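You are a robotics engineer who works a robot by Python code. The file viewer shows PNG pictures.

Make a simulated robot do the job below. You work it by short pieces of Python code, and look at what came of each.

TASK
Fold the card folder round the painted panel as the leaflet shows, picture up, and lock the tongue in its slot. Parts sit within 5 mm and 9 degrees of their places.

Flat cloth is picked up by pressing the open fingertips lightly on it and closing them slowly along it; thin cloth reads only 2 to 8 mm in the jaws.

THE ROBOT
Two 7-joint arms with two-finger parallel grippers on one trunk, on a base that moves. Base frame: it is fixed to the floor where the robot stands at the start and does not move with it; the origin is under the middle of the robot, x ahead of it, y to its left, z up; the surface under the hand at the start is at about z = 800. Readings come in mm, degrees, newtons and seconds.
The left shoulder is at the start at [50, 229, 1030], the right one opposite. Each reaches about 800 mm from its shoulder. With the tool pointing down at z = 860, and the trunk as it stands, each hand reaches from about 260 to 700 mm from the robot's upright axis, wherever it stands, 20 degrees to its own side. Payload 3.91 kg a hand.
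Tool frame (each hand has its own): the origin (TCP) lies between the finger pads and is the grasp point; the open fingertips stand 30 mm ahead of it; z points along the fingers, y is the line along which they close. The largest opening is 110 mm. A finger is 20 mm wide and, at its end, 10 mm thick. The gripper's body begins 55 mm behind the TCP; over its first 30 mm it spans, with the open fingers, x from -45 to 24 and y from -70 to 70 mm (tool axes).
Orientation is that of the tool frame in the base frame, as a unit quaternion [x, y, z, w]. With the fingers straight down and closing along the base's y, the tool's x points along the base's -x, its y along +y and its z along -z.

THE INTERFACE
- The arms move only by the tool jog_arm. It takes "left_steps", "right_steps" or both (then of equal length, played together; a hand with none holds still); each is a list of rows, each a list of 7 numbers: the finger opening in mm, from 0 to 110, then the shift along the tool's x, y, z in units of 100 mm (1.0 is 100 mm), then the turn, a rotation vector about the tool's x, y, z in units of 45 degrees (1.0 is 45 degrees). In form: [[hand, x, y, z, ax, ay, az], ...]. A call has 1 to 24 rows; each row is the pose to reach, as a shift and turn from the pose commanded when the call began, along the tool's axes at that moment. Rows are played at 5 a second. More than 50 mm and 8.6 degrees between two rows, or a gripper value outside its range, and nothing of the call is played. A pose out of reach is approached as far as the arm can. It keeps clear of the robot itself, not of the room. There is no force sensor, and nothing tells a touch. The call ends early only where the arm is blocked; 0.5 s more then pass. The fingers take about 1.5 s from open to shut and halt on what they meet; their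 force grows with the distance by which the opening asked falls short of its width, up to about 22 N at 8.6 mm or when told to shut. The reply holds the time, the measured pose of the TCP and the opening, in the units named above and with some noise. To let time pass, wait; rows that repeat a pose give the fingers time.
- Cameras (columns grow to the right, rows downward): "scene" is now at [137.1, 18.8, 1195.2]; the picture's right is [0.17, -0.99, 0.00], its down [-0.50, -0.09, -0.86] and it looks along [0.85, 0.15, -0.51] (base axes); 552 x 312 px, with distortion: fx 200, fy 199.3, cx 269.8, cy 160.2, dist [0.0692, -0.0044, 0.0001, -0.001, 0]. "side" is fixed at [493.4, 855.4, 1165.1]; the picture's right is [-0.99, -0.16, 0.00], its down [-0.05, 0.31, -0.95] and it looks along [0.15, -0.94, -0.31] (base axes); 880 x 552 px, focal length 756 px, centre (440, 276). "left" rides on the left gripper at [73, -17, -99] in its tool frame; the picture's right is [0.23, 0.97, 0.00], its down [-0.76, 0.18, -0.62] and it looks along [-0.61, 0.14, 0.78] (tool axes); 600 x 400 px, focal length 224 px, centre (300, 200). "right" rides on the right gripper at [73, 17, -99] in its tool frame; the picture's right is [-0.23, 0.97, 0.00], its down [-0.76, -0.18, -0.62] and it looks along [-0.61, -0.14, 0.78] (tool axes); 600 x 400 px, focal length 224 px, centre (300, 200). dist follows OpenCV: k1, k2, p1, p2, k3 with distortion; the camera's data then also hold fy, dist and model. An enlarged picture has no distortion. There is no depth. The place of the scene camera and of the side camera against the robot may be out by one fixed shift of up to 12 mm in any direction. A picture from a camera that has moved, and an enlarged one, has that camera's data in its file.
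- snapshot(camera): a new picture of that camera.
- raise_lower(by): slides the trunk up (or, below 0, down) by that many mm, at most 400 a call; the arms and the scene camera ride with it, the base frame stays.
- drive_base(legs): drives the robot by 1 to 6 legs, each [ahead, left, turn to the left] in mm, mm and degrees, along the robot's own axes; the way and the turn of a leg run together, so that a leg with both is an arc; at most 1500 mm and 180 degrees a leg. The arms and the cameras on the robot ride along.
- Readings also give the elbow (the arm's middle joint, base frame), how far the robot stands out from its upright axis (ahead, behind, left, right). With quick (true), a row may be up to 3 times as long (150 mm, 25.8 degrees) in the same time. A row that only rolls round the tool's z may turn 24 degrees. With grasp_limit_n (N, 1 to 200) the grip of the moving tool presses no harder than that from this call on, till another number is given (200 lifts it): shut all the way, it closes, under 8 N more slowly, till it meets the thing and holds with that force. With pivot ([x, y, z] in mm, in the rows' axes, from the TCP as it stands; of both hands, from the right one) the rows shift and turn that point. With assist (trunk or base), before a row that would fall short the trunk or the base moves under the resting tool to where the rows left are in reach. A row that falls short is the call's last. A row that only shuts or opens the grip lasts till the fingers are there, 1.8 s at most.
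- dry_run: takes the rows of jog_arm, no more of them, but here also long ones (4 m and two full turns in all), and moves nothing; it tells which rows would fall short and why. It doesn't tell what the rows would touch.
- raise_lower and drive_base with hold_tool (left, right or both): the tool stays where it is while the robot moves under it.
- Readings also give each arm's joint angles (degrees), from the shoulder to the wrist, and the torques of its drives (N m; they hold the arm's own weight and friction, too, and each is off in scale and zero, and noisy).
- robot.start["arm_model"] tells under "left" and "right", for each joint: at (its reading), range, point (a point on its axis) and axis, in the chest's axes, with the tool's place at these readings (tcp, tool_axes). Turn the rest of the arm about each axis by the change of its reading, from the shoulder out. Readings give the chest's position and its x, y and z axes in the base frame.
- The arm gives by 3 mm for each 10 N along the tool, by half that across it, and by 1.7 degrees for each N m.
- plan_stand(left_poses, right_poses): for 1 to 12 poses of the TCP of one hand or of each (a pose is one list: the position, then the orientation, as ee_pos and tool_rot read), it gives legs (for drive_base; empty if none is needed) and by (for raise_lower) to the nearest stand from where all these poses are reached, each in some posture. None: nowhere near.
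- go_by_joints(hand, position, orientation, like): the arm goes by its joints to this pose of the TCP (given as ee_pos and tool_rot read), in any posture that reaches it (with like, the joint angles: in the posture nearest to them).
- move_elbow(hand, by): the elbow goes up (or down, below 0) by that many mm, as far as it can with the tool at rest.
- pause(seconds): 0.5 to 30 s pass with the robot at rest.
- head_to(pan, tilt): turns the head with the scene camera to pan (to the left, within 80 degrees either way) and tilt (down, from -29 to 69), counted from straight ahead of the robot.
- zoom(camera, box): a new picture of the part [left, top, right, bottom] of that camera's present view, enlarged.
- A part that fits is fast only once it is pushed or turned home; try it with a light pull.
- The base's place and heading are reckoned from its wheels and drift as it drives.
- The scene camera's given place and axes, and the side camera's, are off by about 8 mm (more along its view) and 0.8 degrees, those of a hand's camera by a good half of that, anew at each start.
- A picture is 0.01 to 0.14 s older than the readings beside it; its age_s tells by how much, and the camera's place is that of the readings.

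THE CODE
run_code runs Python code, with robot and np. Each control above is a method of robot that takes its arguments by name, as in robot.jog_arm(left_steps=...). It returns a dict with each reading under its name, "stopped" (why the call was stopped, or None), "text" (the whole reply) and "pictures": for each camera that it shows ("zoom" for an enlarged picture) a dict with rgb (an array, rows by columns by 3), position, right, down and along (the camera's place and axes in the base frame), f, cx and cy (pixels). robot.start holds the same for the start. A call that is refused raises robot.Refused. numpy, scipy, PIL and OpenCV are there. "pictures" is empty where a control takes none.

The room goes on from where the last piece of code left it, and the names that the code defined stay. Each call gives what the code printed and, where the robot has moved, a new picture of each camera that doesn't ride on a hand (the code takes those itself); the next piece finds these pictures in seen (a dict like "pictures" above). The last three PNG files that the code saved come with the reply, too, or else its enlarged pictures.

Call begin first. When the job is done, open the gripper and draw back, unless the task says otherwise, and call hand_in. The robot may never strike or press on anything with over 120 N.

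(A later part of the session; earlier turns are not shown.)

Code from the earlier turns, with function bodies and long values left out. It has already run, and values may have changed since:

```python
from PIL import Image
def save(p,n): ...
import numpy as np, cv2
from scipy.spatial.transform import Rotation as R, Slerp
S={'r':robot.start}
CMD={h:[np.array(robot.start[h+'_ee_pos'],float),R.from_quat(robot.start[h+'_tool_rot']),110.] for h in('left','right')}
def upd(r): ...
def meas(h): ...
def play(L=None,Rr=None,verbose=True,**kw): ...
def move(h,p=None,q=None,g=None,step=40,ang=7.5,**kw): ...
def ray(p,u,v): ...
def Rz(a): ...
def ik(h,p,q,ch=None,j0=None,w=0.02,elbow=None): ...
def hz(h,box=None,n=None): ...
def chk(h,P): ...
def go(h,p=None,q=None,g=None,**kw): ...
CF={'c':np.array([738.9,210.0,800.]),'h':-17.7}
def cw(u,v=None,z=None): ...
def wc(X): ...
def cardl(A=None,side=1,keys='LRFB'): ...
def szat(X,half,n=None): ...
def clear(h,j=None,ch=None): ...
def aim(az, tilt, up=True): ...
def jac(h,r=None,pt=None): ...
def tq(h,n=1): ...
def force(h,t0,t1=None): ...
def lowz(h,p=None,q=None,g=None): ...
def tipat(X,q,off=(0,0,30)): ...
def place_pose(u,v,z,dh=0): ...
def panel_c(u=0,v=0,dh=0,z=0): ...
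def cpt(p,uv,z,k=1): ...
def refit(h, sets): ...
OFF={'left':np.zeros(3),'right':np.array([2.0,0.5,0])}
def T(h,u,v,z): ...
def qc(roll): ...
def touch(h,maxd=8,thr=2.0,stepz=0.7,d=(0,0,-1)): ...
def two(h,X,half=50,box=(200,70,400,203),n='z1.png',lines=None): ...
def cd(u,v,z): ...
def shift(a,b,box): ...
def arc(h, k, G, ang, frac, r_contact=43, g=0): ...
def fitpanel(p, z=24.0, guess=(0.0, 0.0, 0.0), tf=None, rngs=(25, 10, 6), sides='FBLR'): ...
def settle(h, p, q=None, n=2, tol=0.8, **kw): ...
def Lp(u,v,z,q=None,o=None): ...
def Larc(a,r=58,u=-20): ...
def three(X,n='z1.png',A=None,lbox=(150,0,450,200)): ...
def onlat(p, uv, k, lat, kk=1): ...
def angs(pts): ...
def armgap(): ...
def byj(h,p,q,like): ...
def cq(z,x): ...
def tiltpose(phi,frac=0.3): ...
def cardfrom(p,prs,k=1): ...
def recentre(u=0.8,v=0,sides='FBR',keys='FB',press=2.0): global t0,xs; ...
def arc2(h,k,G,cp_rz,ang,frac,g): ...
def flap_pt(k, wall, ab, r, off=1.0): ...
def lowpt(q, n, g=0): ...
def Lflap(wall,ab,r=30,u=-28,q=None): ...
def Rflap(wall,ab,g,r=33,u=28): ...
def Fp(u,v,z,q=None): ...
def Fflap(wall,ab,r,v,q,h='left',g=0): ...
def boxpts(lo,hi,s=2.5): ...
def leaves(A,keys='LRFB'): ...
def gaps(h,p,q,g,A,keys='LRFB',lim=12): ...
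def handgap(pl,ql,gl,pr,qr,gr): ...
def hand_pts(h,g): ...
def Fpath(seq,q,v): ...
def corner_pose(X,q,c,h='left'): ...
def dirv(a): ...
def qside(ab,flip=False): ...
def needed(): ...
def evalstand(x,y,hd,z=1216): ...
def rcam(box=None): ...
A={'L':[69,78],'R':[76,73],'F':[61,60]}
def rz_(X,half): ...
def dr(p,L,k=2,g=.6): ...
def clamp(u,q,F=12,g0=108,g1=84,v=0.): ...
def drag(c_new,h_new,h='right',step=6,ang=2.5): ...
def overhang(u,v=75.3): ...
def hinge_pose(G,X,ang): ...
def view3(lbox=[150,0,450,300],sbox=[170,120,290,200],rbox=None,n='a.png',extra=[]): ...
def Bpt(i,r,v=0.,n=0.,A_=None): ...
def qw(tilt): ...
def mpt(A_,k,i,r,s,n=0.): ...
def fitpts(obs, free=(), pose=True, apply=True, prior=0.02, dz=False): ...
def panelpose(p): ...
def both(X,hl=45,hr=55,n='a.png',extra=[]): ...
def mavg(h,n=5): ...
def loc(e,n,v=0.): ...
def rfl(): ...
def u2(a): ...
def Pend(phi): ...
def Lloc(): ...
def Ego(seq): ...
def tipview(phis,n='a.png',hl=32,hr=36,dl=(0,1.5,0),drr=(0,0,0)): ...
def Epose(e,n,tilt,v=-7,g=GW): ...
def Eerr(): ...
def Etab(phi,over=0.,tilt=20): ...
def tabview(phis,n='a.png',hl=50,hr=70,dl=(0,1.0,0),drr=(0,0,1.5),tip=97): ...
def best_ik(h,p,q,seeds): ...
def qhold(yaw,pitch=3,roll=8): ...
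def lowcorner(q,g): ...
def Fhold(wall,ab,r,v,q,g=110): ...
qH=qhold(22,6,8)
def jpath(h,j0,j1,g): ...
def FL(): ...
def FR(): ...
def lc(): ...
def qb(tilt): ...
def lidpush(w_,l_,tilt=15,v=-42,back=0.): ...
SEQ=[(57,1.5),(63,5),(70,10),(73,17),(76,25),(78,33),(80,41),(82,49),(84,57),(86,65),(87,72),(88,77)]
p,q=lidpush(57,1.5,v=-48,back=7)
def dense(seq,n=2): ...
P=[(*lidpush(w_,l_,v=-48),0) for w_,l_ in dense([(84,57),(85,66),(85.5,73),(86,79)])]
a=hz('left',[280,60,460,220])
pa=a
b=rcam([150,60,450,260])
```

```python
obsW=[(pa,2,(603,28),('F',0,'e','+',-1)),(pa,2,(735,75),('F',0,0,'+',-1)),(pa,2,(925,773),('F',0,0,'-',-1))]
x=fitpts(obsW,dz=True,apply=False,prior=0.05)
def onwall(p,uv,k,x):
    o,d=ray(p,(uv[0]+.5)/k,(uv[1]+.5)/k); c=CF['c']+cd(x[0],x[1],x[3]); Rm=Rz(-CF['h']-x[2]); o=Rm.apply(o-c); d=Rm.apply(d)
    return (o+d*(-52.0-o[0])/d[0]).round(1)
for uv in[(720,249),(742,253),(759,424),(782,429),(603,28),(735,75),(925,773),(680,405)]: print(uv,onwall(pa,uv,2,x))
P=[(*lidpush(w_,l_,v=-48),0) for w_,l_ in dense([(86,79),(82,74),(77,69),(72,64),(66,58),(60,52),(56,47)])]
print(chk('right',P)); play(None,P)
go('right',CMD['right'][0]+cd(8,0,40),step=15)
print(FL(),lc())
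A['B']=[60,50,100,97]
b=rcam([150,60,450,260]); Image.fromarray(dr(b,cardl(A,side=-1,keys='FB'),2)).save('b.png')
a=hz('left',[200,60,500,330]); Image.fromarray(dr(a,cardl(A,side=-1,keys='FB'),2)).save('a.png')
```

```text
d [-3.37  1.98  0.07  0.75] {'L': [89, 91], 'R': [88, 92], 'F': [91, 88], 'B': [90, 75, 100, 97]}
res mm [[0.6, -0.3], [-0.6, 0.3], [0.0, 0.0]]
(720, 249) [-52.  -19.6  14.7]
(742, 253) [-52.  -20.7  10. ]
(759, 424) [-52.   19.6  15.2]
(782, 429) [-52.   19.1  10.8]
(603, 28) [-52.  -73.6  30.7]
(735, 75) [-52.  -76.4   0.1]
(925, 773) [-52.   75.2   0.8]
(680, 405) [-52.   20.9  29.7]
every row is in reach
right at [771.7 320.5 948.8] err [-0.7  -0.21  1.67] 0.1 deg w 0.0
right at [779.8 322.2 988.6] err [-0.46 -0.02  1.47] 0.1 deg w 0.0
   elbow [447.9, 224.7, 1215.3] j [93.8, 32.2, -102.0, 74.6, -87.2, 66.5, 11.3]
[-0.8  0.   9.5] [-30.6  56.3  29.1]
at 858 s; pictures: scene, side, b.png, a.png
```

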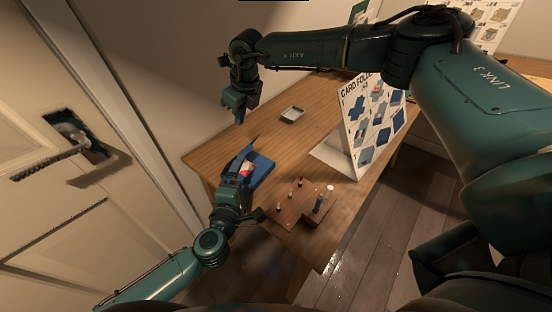

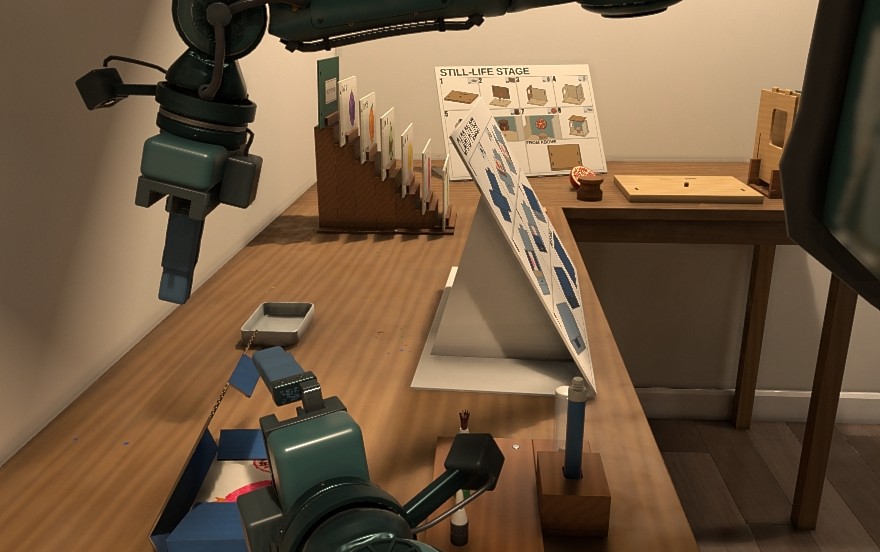

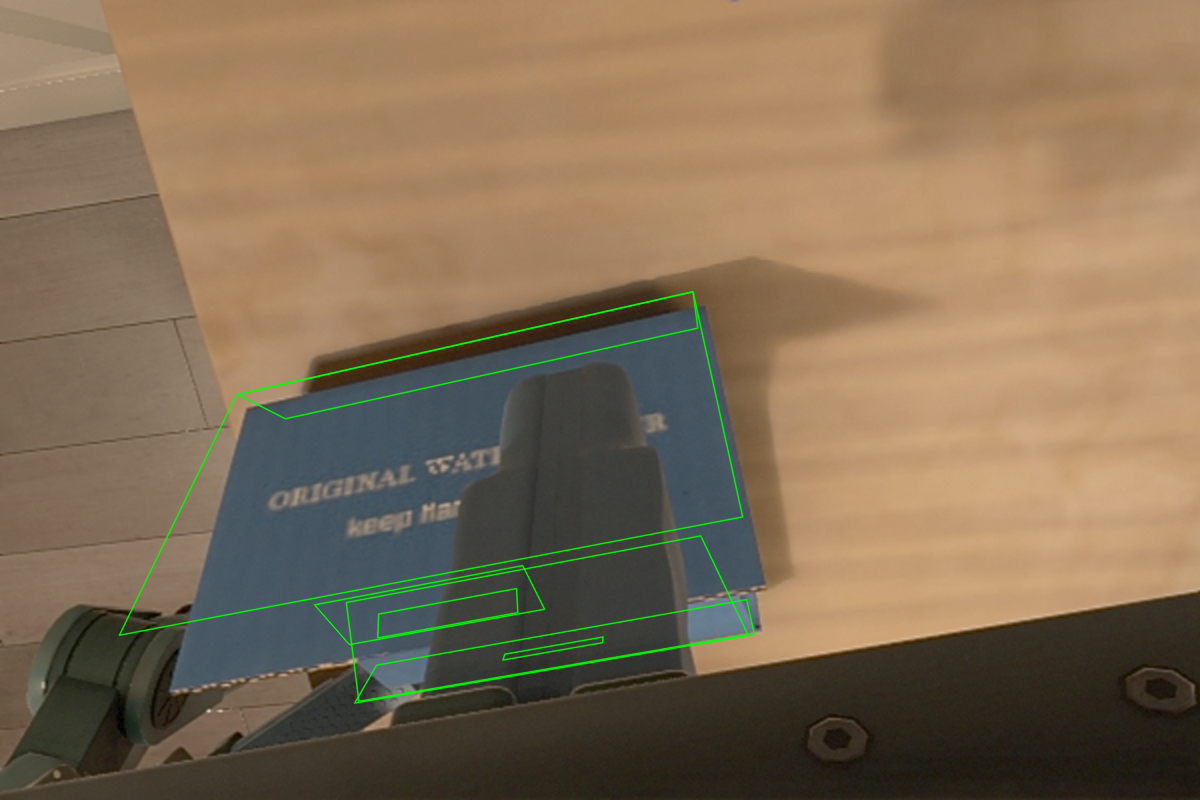

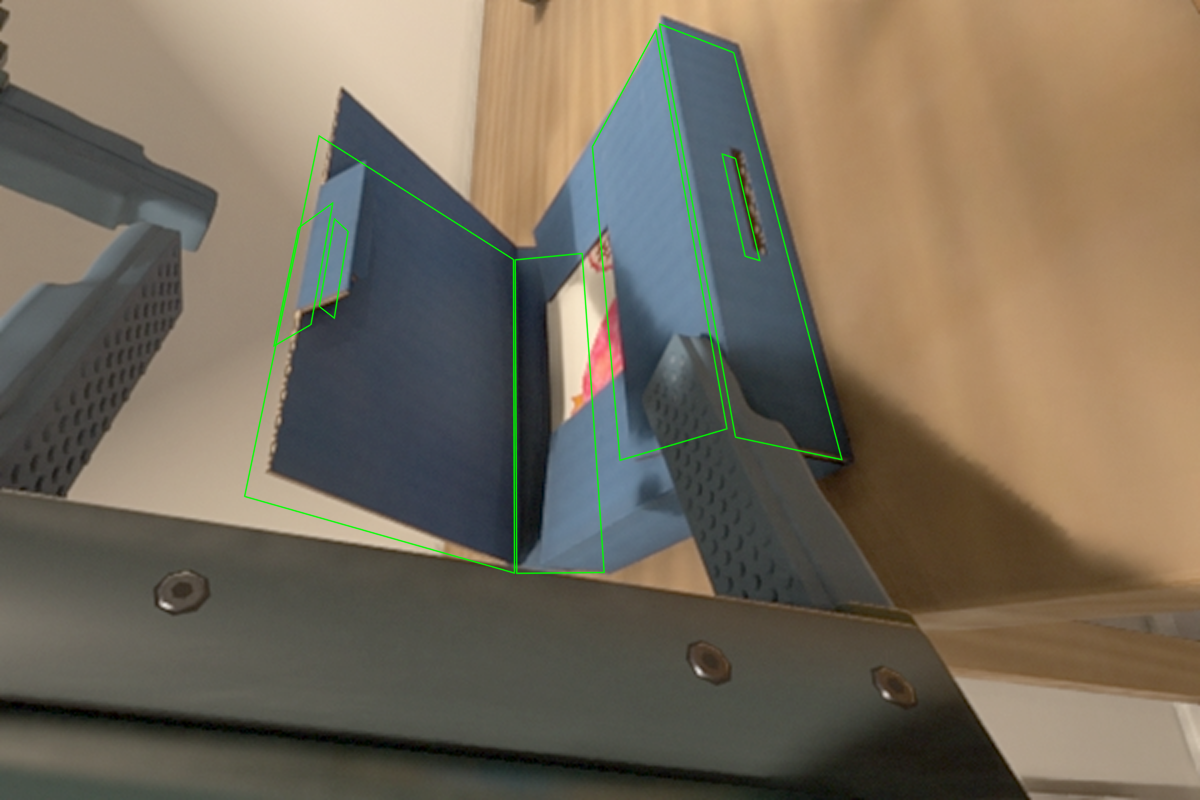

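```python
LB=cd(-3.37,1.98,0.75)
def lcam(box):
    p=dict(hz('left',box)); p['position']=np.array(p['position'])-LB; return p
a2=dict(a); a2['position']=np.array(a['position'])-LB
obs=[(a2,2,(342,88),('B',1,'e','-',0)),(a2,2,(270,471),('B',1,'e','+',0)),(a2,2,(349,293),('B',2,'e','+',0)),(a2,2,(365,162),('B',2,'e','-',-1)),(a2,2,(298,311),('B',2,0,'+',0)),
     (b,2,(705,306),('B',1,0,'-',-1)),(b,2,(247,408),('B',1,0,'+',-1)),(b,2,(171,692),('B',1,'e','+',-1)),(b,2,(765,586),('B',1,'e','-',-1))]
x=fitpts(obs,[('B',0),('B',1),('B',2)],pose=False)
def tabpinch(Aa,t=17.,n=4.6,rel=40.,v=-0.6):
    ab=sum(Aa['B'][:3]); q=cq(dirv(ab+rel),dirv(ab+rel+90))
    return Bpt(2,t,v,n,Aa)+OFF['right']-q.apply([10,0,30]),q
p,q=tabpinch(A); pl_,ql_=meas('left')
print('tilt',sum(A['B'][:3])+40-270,wc(p).round(),gaps('right',p,q,70,A,'B',4),handgap(pl_,ql_,110,p,q,70))
for w_,l_,be in[(72,62,95),(80,70,88),(88,76,78),(91,80,75),(91,84,75),(91,88,76)]:
    Aa=dict(A); Aa['B']=[w_,l_,be,97]; p,q=tabpinch(Aa); j,er,_=ik('right',p,q)
    print(w_,l_,be,wc(p).round(),gaps('right',p,q,50,Aa,'FB',2),handgap(pl_,ql_,110,p,q,50),round(er),j.round(),min(v for k,v in clear('right',j).items() if k not in('camz','elbow')))
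```

```text
d [0. 0. 0. 0.] {'L': [89, 91], 'R': [88, 92], 'F': [91, 88], 'B': [68.7, 50.9, 98.0, 97.0]}
res mm [[0.2, 0.5], [-0.2, 0.6], [-0.0, -0.3], [0.3, -0.0], [0.6, 0.6], [-3.0, 0.2], [-3.2, 0.3], [-2.0, 0.5], [-2.6, 0.6]]
tilt -12.421247943288279 [ -2.  -0. 139.] {} (np.float64(1.0), 'f-', 'f-')
72 62 95 [-28.  -0. 121.] {'f+:B2': (-0.5, 'r18', 's-26', 't0'), 'f-:B2': (-0.7, 'r18', 's24', 't0')} (np.float64(1.3), 'f-', 'f-') 0 [  91.   35. -109.   89.  -88.   73.   22.] 131
80 70 88 [-52.  -0.  96.] {'f+:B2': (-0.5, 'r18', 's-26', 't0'), 'f-:B2': (-0.7, 'r18', 's24', 't0')} (np.float64(0.8), 'f-', 'body') 0 [  88.   44. -109.  100.  -99.   63.   28.] 122
88 76 78 [-67.  -0.  71.] {'f+:B2': (-0.5, 'r18', 's-26', 't0'), 'f-:B2': (-0.7, 'r18', 's24', 't0')} (np.float64(14.0), 'f-', 'body') 0 [  84.   47. -110.  104. -107.   58.   31.] 121
91 80 75 [-73.  -0.  57.] {'f+:B2': (-0.5, 'r18', 's-26', 't0'), 'f-:B2': (-0.7, 'r18', 's24', 't0')} (np.float64(16.1), 'f+', 'f-') 0 [  81.   50. -109.  106. -113.   53.   33.] 121
91 84 75 [-74.  -0.  49.] {'f+:B2': (-0.5, 'r18', 's-26', 't0'), 'f-:B2': (-0.7, 'r18', 's24', 't0')} (np.float64(16.8), 'f+', 'f-') 0 [  77.   52. -107.  107. -119.   50.   35.] 122
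91 88 76 [-75.  -0.  39.] {'f+:B2': (-0.5, 'r18', 's-26', 't0'), 'f-:B2': (-0.7, 'r18', 's24', 't0')} (np.float64(18.3), 'f+', 'f-') 0 [  72.   54. -104.  108. -127.   46.   38.] 122
at 858 s; pictures: none, as the robot has not moved
```

```python
def hand_pts(h,g):
    w=g/2; out={}
    for nm,s_ in(('f+',1),('f-',-1)):
        out[nm]=np.vstack([boxpts([-10,w,2],[10,w+10,30],2),boxpts([-11,w,-25],[11,w+16,2],3),boxpts([-12,w,-55],[12,w+20,-25],3)])*[1,s_,1]
    out['body']=np.vstack([boxpts([-25,-70,-120],[25,70,-55],5),boxpts([-47,-25,-125],[-25,25,-60],6)])
    out['cam']=boxpts([48,(-17 if h=='left' else 17)-25,-124],[98,(-17 if h=='left' else 17)+25,-74],8)
    return out
pl_,ql_=meas('left'); LC=pl_+ql_.apply(lowcorner(qH,110))
SEQ2=[(68.7,50.9,98),(72,57,97),(76,63,95),(80,68,90),(84,72,84),(88,76,78),(91,80,75)]
for roll in(8,2):
  for gl in(66,76,86):
    q_=qhold(22,6,roll); p_=LC-q_.apply(lowcorner(q_,gl)); o1=[];o2=[]
    o1.append(float(handgap(p_,q_,gl,*tabpinch(A),61)[0]))
    for w_,l_,be in dense(SEQ2):
        Aa=dict(A); Aa['B']=[w_,l_,be,97]; p,q=tabpinch(Aa)
        o1.append(float(handgap(p_,q_,gl,p,q,50)[0])); gg=gaps('left',p_,q_,gl,Aa,'B',60); o2.append(min([v[0] for k,v in gg.items() if k.startswith('f-')]+[60]))
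    print(roll,gl,'hands',np.round(o1).tolist(),'lid',min(o2))
```

```text
8 66 hands [9.0, 14.0, 11.0, 9.0, 4.0, 2.0, 2.0, 5.0, 11.0, 16.0, 13.0, 10.0, 12.0, 16.0] lid 2.3
8 76 hands [8.0, 14.0, 10.0, 2.0, 2.0, 2.0, 2.0, 7.0, 12.0, 10.0, 6.0, 9.0, 12.0, 16.0] lid 6.7
8 86 hands [7.0, 10.0, 4.0, 1.0, 2.0, 1.0, 2.0, 7.0, 6.0, 1.0, 5.0, 9.0, 14.0, 16.0] lid 14.1
Traceback (most recent call last):
  File "code172", line 13, in <module>
    q_=qhold(22,6,roll); p_=LC-q_.apply(lowcorner(q_,gl)); o1=[];o2=[]
                               ^^^^^^^^
AttributeError: 'NoneType' object has no attribute 'apply'
at 858 s; pictures: none, as the robot has not moved
```

```python
def qhold2(yaw,pitch,roll):
    y_,p_=np.radians([yaw,pitch]); z=np.array([np.sin(y_)*np.cos(p_),-np.cos(y_)*np.cos(p_),-np.sin(p_)])
    q=cq(z,[-np.cos(y_),-np.sin(y_),0])
    return max((q*Rz(s_*roll) for s_ in(1,-1)),key=lambda r:r.apply([1,0,0])[2]) 
print('present roll',np.degrees(np.arcsin(qH.apply([1,0,0])[2])))
for yaw,pitch,roll,dv,gl in[(22,2,8,6,72),(22,0,8,6,72),(22,0,6,6,70),(16,0,8,6,74),(22,-2,8,7,72),(22,0,8,6,80)]:
    q_=qhold2(yaw,pitch,roll); p_=LC+cd(0,dv,0)-q_.apply(lowcorner(q_,gl)); o1=[];o2=[]
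    for w_,l_,be in dense(SEQ2):
        Aa=dict(A); Aa['B']=[w_,l_,be,97]; p,q=tabpinch(Aa)
        o1.append(float(handgap(p_,q_,gl,p,q,50)[0])); gg=gaps('left',p_,q_,gl,Aa,'B',60); o2.append(min([v[0] for k,v in gg.items() if k.startswith('f-')]+[60]))
    print(yaw,pitch,roll,dv,gl,'hands',np.round(o1).tolist(),'lid',min(o2),gaps('left',p_+[0,0,2.5],q_,gl,A,'FL',1))
```

```text
present roll 5.551034422711807
22 2 8 6 72 hands [25.0, 21.0, 16.0, 15.0, 15.0, 15.0, 15.0, 18.0, 19.0, 16.0, 16.0, 19.0, 21.0] lid 3.4 {'f+:F1': (-0.5, 'r23', 's-61', 't-0')}
22 0 8 6 72 hands [28.0, 24.0, 19.0, 18.0, 18.0, 18.0, 17.0, 19.0, 22.0, 18.0, 17.0, 20.0, 21.0] lid 4.3 {'f+:F1': (-0.4, 'r23', 's-61', 't-1')}
22 0 6 6 70 hands [28.0, 25.0, 19.0, 17.0, 16.0, 16.0, 15.0, 16.0, 19.0, 18.0, 16.0, 17.0, 20.0] lid 6.4 {'f+:F1': (-0.4, 'r23', 's-61', 't-1')}
16 0 8 6 74 hands [28.0, 23.0, 19.0, 18.0, 18.0, 17.0, 17.0, 19.0, 22.0, 18.0, 18.0, 22.0, 23.0] lid 5.2 {'f+:F1': (-0.4, 'r22', 's-61', 't-1')}
22 -2 8 7 72 hands [32.0, 27.0, 23.0, 22.0, 21.0, 21.0, 20.0, 22.0, 23.0, 19.0, 18.0, 20.0, 22.0] lid 5.2 {'f+:F1': (-0.5, 'r20', 's-68', 't-0'), 'body:table': -0.3}
22 0 8 6 80 hands [27.0, 21.0, 18.0, 18.0, 17.0, 15.0, 17.0, 20.0, 16.0, 14.0, 16.0, 20.0, 21.0] lid 10.3 {'f+:F1': (-0.4, 'r23', 's-61', 't-1')}
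at 858 s; pictures: none, as the robot has not moved
```

```python
LCc=CMD['left'][0]+CMD['left'][1].apply(lowcorner(qH,110)); P=[]
for t in np.linspace(0,1,11)[1:]:
    g_=110-30*t; q_=qhold2(22,6-3.5*t,5.55+1.5*t); P.append((LCc-q_.apply(lowcorner(q_,g_)),q_,g_))
print(np.degrees((qhold2(22,6,5.55).inv()*qH).magnitude()),chk('left',P)); play(P); qH=P[-1][1]; GL=80
def lc():
    p,q=meas('left'); return wc(p+q.apply(lowcorner(qH,GL))).round(1)
print(FL(),lc())
p,q=tabpinch(A)
go('right',p-q.apply([0,0,45]),q,g=62,step=20)
go('right',p-q.apply([0,0,16]),q,step=10)
print(handgap(*meas('left'),GL,*meas('right'),62))
pa=lcam([230,90,410,210]); pb=rcam([220,110,400,230])
Image.fromarray(np.hstack([dr(pa,cardl(A,side=-1,keys='B')+rfl(),1.6),dr(pb,cardl(A,side=-1,keys='B')+rfl(),1.6)])).save('a.png')
```

```text
0.031707901177631684 every row is in reach
left at [655.1 429.  881.4] err [ 1.13 -0.21  7.03] 1.0 deg w 80.0
[-0.7 -1.3 11.9] [-30.1  56.8  31.4]
right at [718.9 358.  982.5] err [-0.26 -0.74  0.04] 0.2 deg w 61.9
   elbow [482.4, 258.8, 1224.4] j [96.6, 22.7, -107.4, 69.5, -76.0, 90.2, 13.4]
right at [711.8 358.  955.3] err [-1.24  0.44  1.16] 0.2 deg w 61.9
   elbow [478.7, 257.1, 1212.7] j [94.1, 23.5, -108.3, 71.2, -77.6, 87.3, 14.4]
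(np.float64(15.2), 'f-', 'f-')
at 865 s; pictures: scene, side, a.png
```

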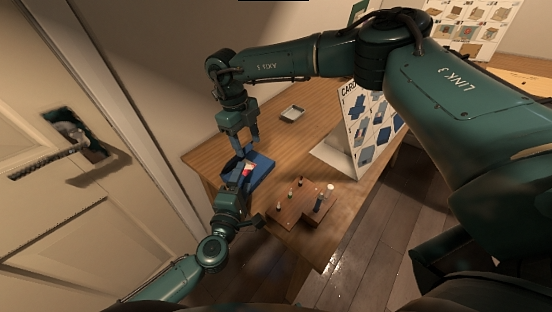

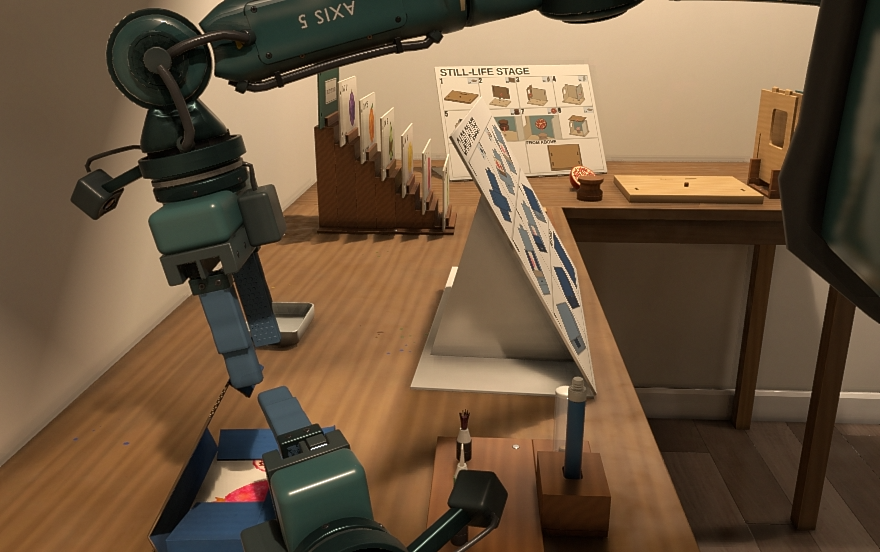

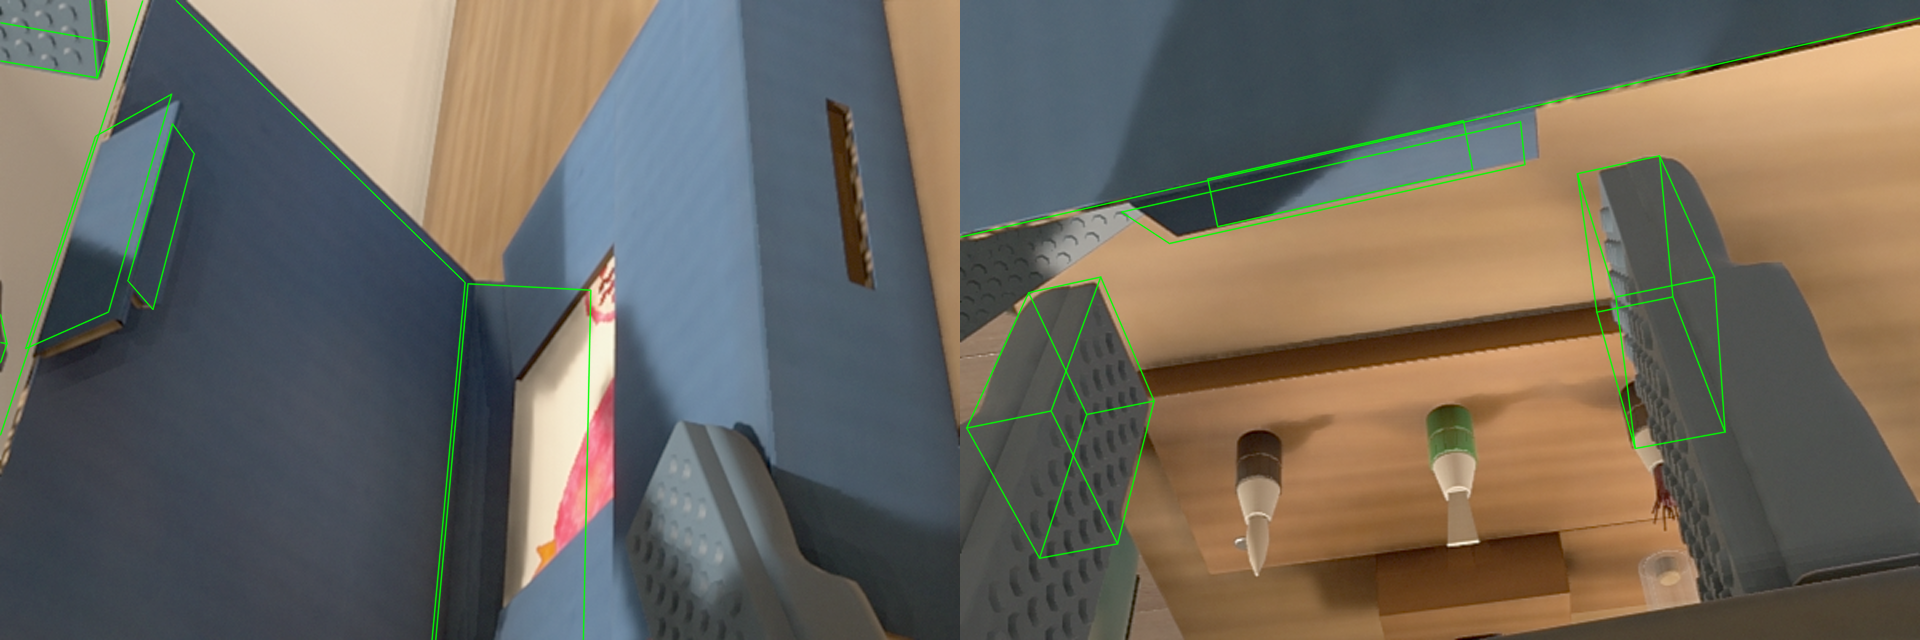

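```python
p,q=tabpinch(A,t=17,n=5.0)
settle('right',p,q,step=6)
pa=lcam([230,110,350,190]); pb=rcam([240,140,380,233])
Image.fromarray(np.hstack([dr(pa,cardl(A,side=-1,keys='B')+rfl(),1.6),dr(pb,cardl(A,side=-1,keys='B')+rfl(),1.6)])).save('a.png')
c=szat(Bpt(2,10,0),45); save(c,'c.png')
def intab(X):
    ab=sum(A['B'][:3]); D=X-Bpt(2,0,0); return np.round([D@cd(*dirv(ab)),D@cd(*dirv(ab+90)),D@cd(0,1,0)],1)
pp,qq=meas('right'); print(intab(pp+qq.apply([10,0,30])-OFF['right']))
```

```text
right settled [-0.9  -0.64 -0.6 ]
[15.7  5.2 -0.2]
at 870 s; pictures: scene, side, a.png, c.png
```

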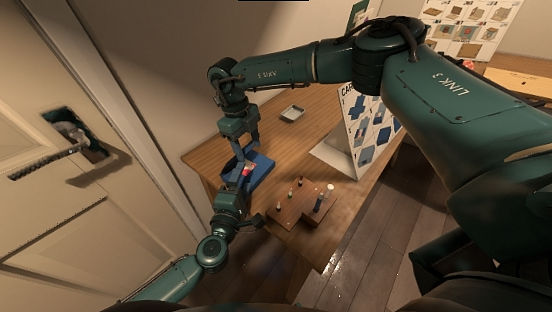

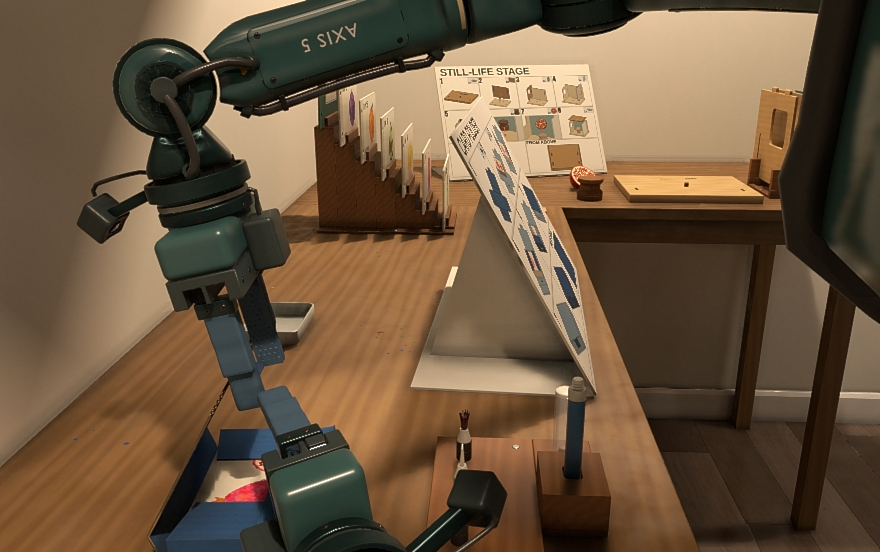

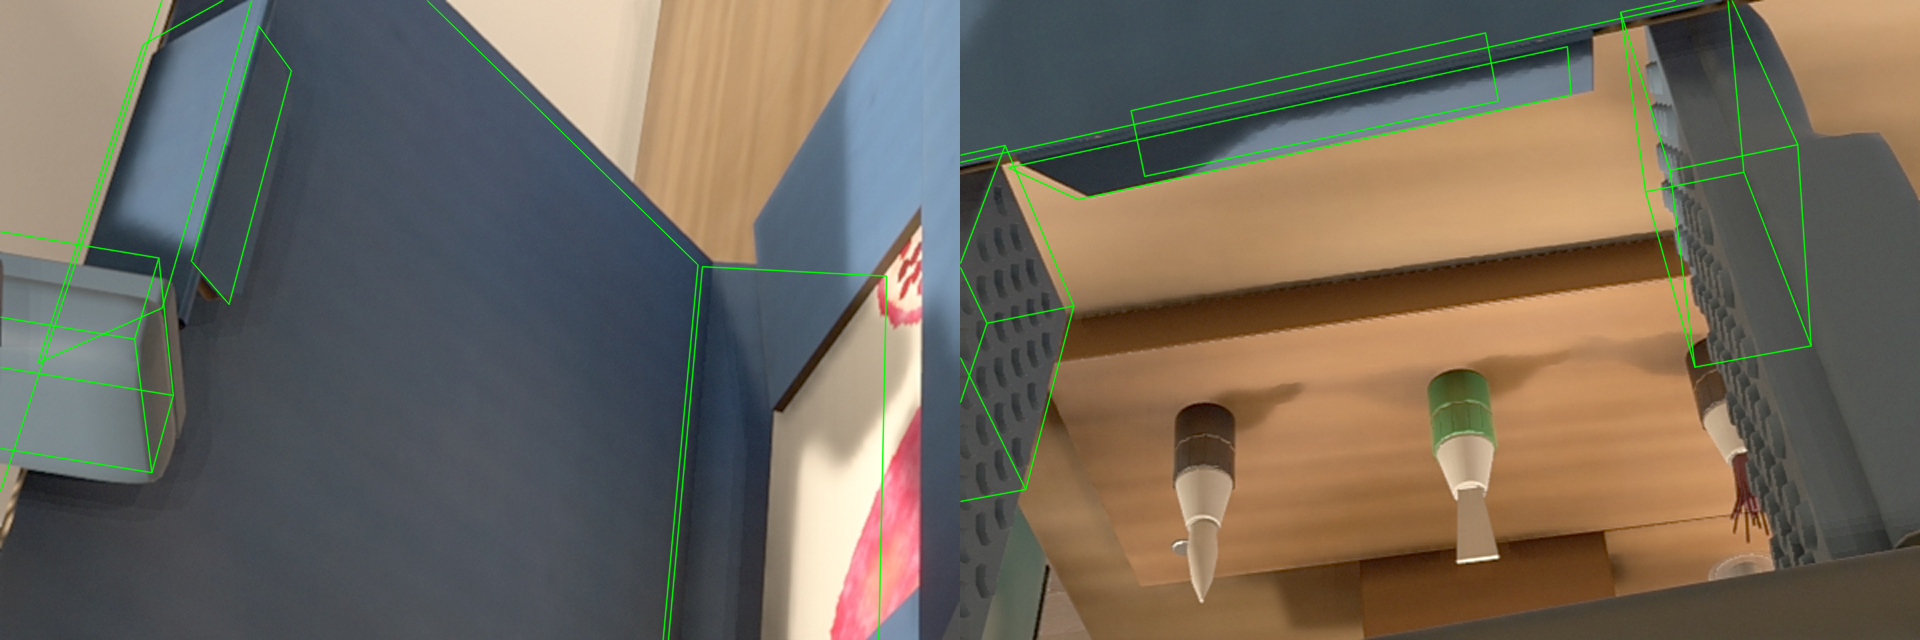

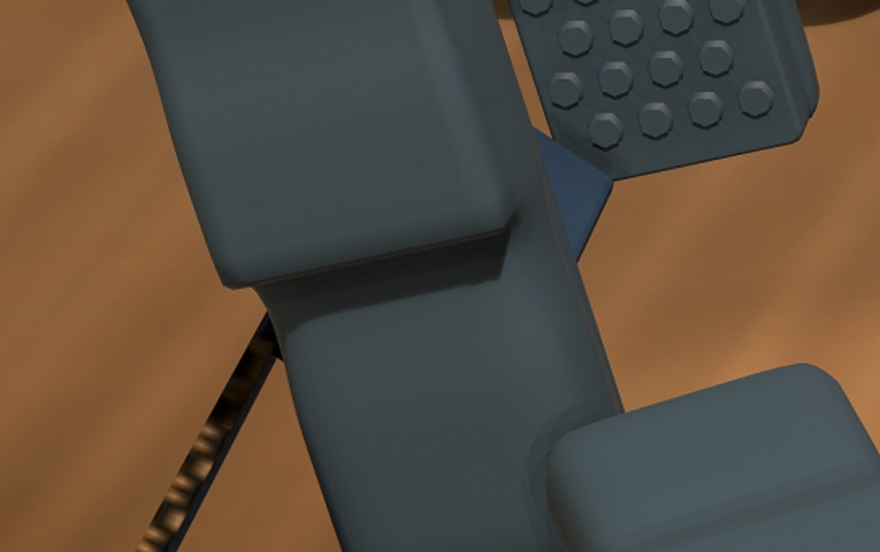

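```python
t0=tq('right',3)
move('right',g=56,verbose=False); move('right',g=51.5,verbose=False); move('right',g=36); upd(robot.pause(seconds=0.6))
print(S['r']['right_gripper_width'],FR(),FL())
pp,qq=meas('right'); print(intab(pp+qq.apply([10,0,30])-OFF['right']))
pa=lcam([230,110,350,190]); pb=rcam([240,140,380,233])
Image.fromarray(np.hstack([dr(pa,cardl(A,side=-1,keys='B'),1.6),dr(pb,cardl(A,side=-1,keys='B'),1.6)])).save('a.png')
c=szat(Bpt(2,10,0),45); save(c,'c.png')
```

```text
right at [708.6 356.8 938.7] err [-1.99 -0.1   1.69] 0.4 deg w 49.1
49.1 [ 0.4 -2.1  0.2] [-0.4 -1.2 12.8]
[17.7  3.8 -0.3]
at 879 s; pictures: scene, side, a.png, c.png
```

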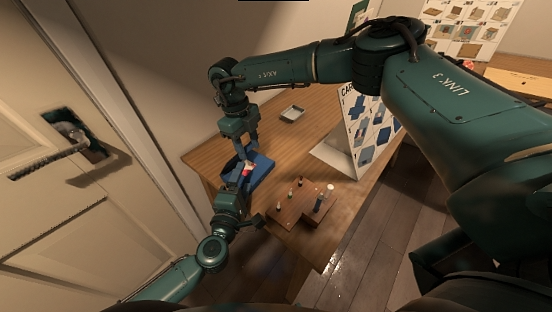

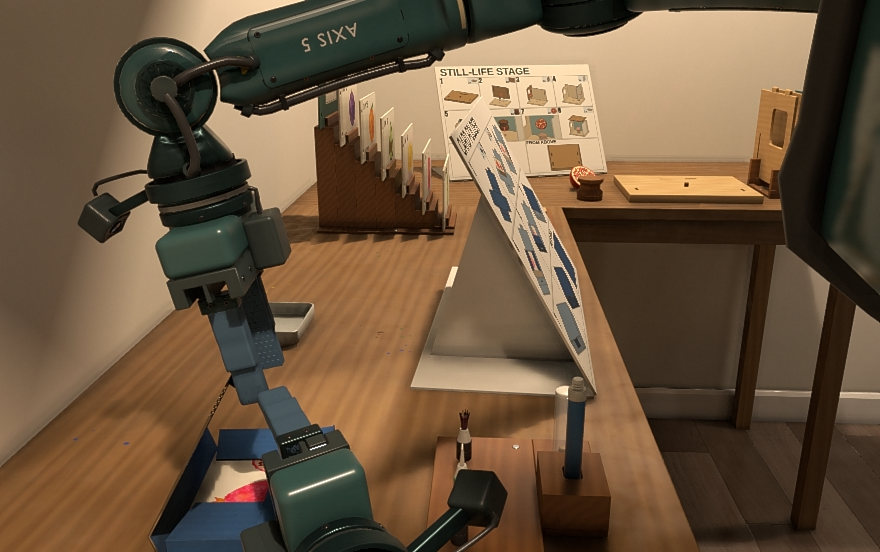

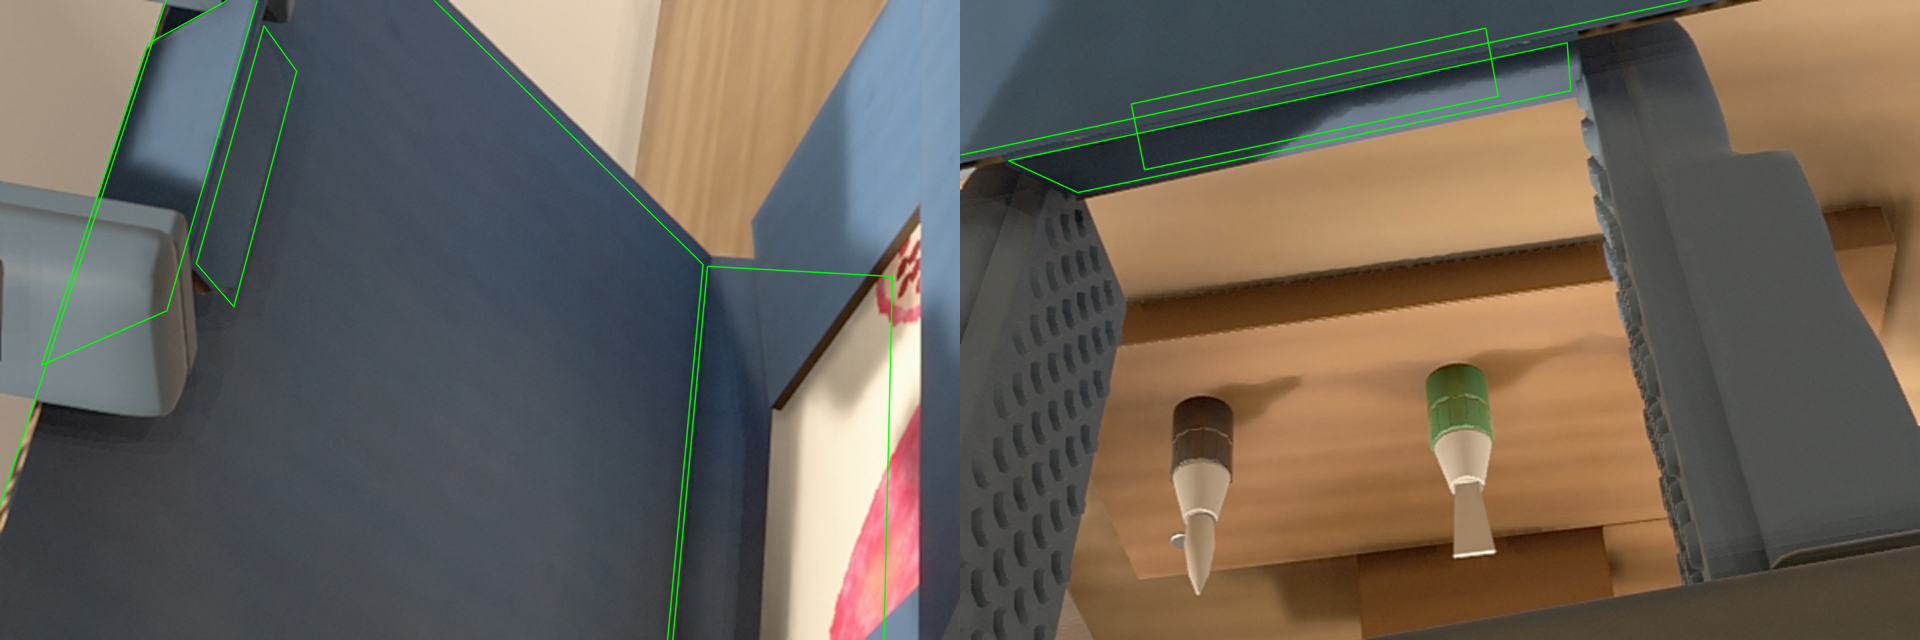

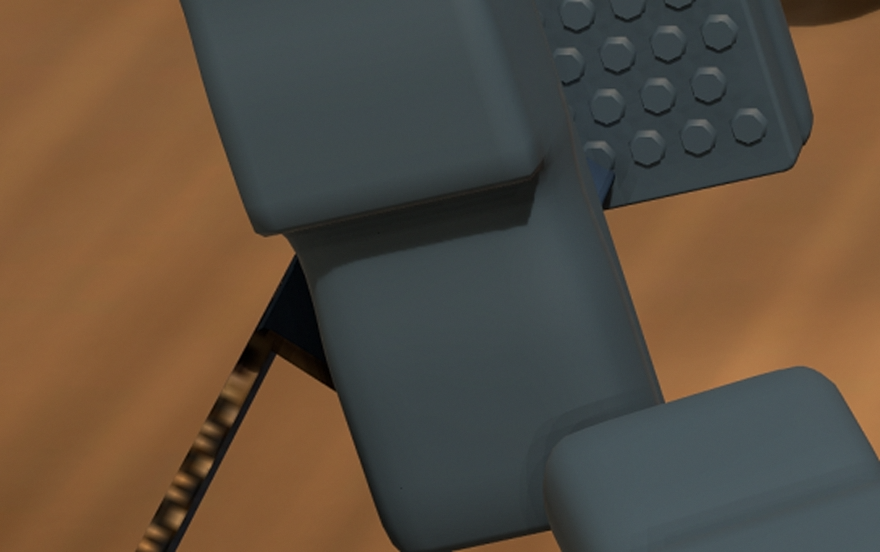

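```python
import copy
A0=copy.deepcopy(A); GR=(CMD['right'][0].copy(),CMD['right'][1])
def carry(w_,l_,be,G=None,Aref=None):
    G=G or GR; Aref=Aref or A0
    Aa={'B':[w_,l_,be,97]}; Rm=R.from_rotvec(cd(0,-1,0)*np.radians(w_+l_+be-sum(Aref['B'][:3])))
    return Rm.apply(G[0]-OFF['right']-Bpt(2,0,0,0,Aref))+Bpt(2,0,0,0,Aa)+OFF['right'],Rm*G[1]
pl_,ql_=meas('left')
SEQ2=[tuple(A0['B'][:3]),(73,56,97),(77,61,95),(81,66,91),(85,70,86),(88,73,81),(90,76,77),(91,78,75),(91,80.5,75)]
for s_ in dense(SEQ2):
    Aa=dict(A); Aa['B']=[*s_,97]; p,q=carry(*s_)
    print(s_.round(),handgap(pl_,ql_,GL,p,q,49.1),{k:v[0] for k,v in gaps('left',pl_,ql_,GL,Aa,'B',12).items()},'tip end',wc(Bpt(3,6.7,0,0,Aa)).round(1))
print(chk('right',[(*carry(*s_),36) for s_ in dense(SEQ2)]))
```

```text
Traceback (most recent call last):
  File "code177", line 12, in <module>
    print(s_.round(),handgap(pl_,ql_,GL,p,q,49.1),{k:v[0] for k,v in gaps('left',pl_,ql_,GL,Aa,'B',12).items()},'tip end',wc(Bpt(3,6.7,0,0,Aa)).round(1))
                                                     ~^^^
TypeError: 'float' object is not subscriptable
at 879 s; pictures: none, as the robot has not moved
```

```python
def gs(d): return {k:(v[0] if isinstance(v,tuple) else v) for k,v in d.items()}
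for s_ in dense(SEQ2):
    Aa=dict(A); Aa['B']=[*s_,97]; p,q=carry(*s_)
    print(s_.round(),handgap(pl_,ql_,GL,p,q,49.1),gs(gaps('left',pl_,ql_,GL,Aa,'B',12)),'tip end',wc(Bpt(3,6.7,0,0,Aa)).round(1))
print(chk('right',[(*carry(*s_),36) for s_ in dense(SEQ2)]))
```

```text
[69. 51. 98.] (np.float64(19.1), 'f-', 'f-') {'body:table': 11.2} tip end [  0.8  -0.  105.3]
[71. 53. 97.] (np.float64(14.1), 'f-', 'f-') {'body:table': 11.2} tip end [ -6.4  -0.  100.5]
[73. 56. 97.] (np.float64(11.0), 'f-', 'f-') {'body:table': 11.2} tip end [-13.2  -0.   95.1]
[75. 58. 96.] (np.float64(10.7), 'f-', 'f-') {'body:table': 11.2} tip end [-19.4  -0.   89.6]
[77. 61. 95.] (np.float64(9.4), 'f-', 'f-') {'body:table': 11.2} tip end [-25.1   0.   83.6]
[79. 64. 93.] (np.float64(6.8), 'f-', 'f-') {'body:table': 11.2} tip end [-30.6  -0.   77.2]
[81. 66. 91.] (np.float64(9.4), 'f-', 'f-') {'body:table': 11.2} tip end [-35.7   0.   70.5]
[83. 68. 88.] (np.float64(13.2), 'f-', 'body') {'body:table': 11.2} tip end [-40.   -0.   64.3]
[85. 70. 86.] (np.float64(9.0), 'f-', 'body') {'body:table': 11.2} tip end [-44.   -0.   57.8]
[86. 72. 84.] (np.float64(8.4), 'f-', 'body') {'body:table': 11.2} tip end [-46.8   0.   52.8]
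[88. 73. 81.] (np.float64(10.0), 'f-', 'body') {'body:table': 11.2} tip end [-49.4   0.   47.7]
[89. 74. 79.] (np.float64(11.5), 'f-', 'body') {'body:table': 11.2} tip end [-51.2   0.   43.3]
[90. 76. 77.] (np.float64(12.9), 'f-', 'body') {'f+:B1': 9.8, 'body:table': 11.2} tip end [-52.7   0.   38.9]
[90. 77. 76.] (np.float64(13.9), 'f-', 'body') {'f+:B1': 7.7, 'body:table': 11.2} tip end [-53.5  -0.   36.2]
[91. 78. 75.] (np.float64(15.5), 'f-', 'body') {'f+:B1': 5.6, 'body:table': 11.2} tip end [-54.1   0.   33.5]
[91. 79. 75.] (np.float64(16.7), 'f+', 'f-') {'f+:B1': 3.9, 'body:table': 11.2} tip end [-54.1   0.   31.2]
[91. 80. 75.] (np.float64(17.0), 'f+', 'f-') {'f+:B1': 2.2, 'body:table': 11.2} tip end [-54.1  -0.   28.9]
every row is in reach
at 879 s; pictures: scene, side
```

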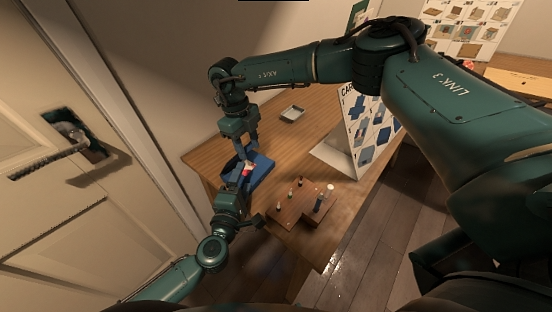

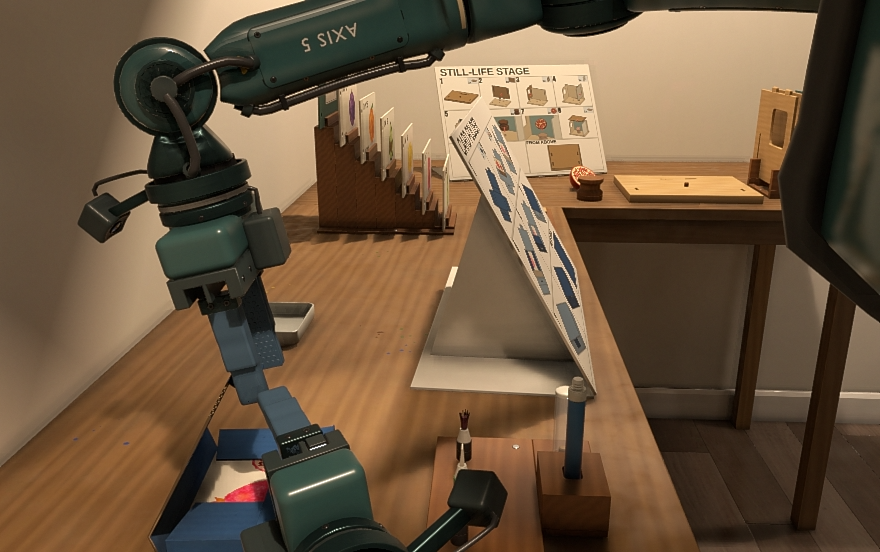

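```python
def cgo(seq,n=2):
    P=[(*carry(*s_),36) for s_ in (dense(seq,n) if len(seq)>1 else seq)]; play(None,P,verbose=False); A['B']=[*seq[-1],97]
    print('err',Rz(-CF['h']).apply(meas('right')[0]-CMD['right'][0]).round(1),'w',S['r']['right_gripper_width'],'FR',FR(),'FL',FL(),lc())
def closeview(n='a.png',lb=[270,110,420,210],rb_=[240,140,380,233],side=-1):
    pa=lcam(lb); pb=rcam(rb_)
    Image.fromarray(np.hstack([dr(pa,cardl(A,side=side,keys='FB'),1.6,.5),dr(pb,cardl(A,side=side,keys='B'),1.6)])).save(n); return pa,pb
cgo(SEQ2[:6])
pa,pb=closeview()
```

```text
err [-1.7  0.1  1.6] w 49.1 FR [-1.8 -4.6  4.3] FL [ 0.6  0.  13.2] [-30.2  57.1  31.7]
at 884 s; pictures: scene, side, a.png
```

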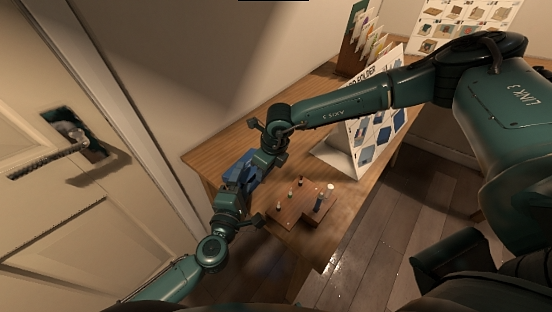

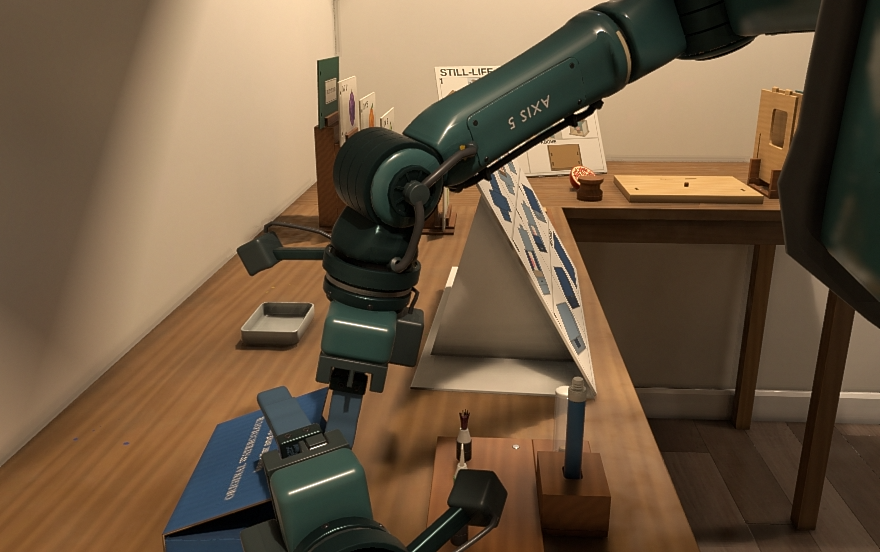

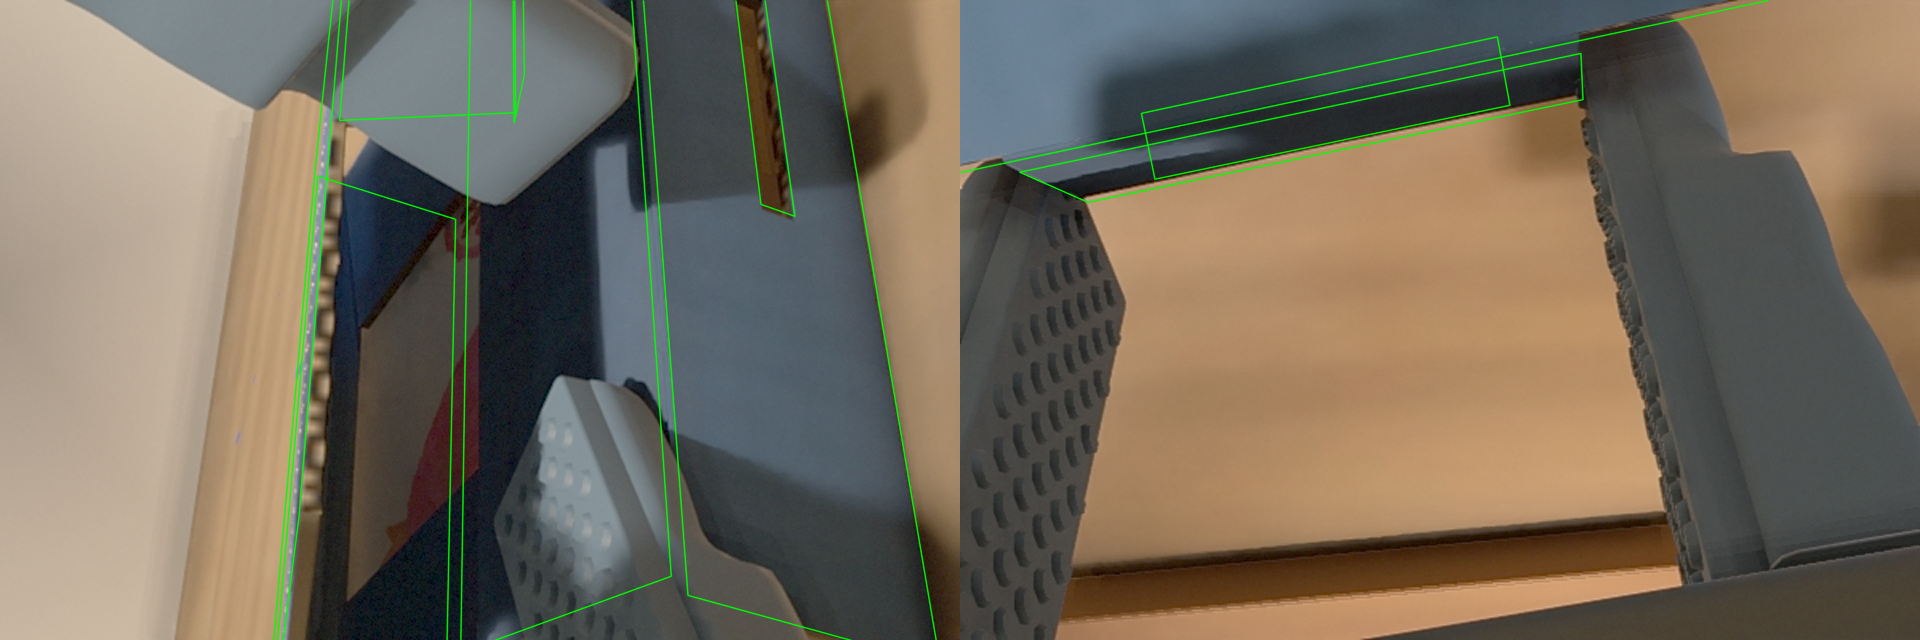

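```python
cgo([(88,73,81),(90,76,77),(91,78,74.5)])
t1=tq('right',4)
pa,pb=closeview(lb=[270,80,420,180])
c=szat(cw(30,60,25),60); save(c,'c.png')
```

```text
err [ 0.4  0.1 -1. ] w 49.1 FR [-0.4 -4.1  4.7] FL [-0.9 -0.  12.6] [-30.4  57.4  30.1]
at 889 s; pictures: scene, side, a.png, c.png
```

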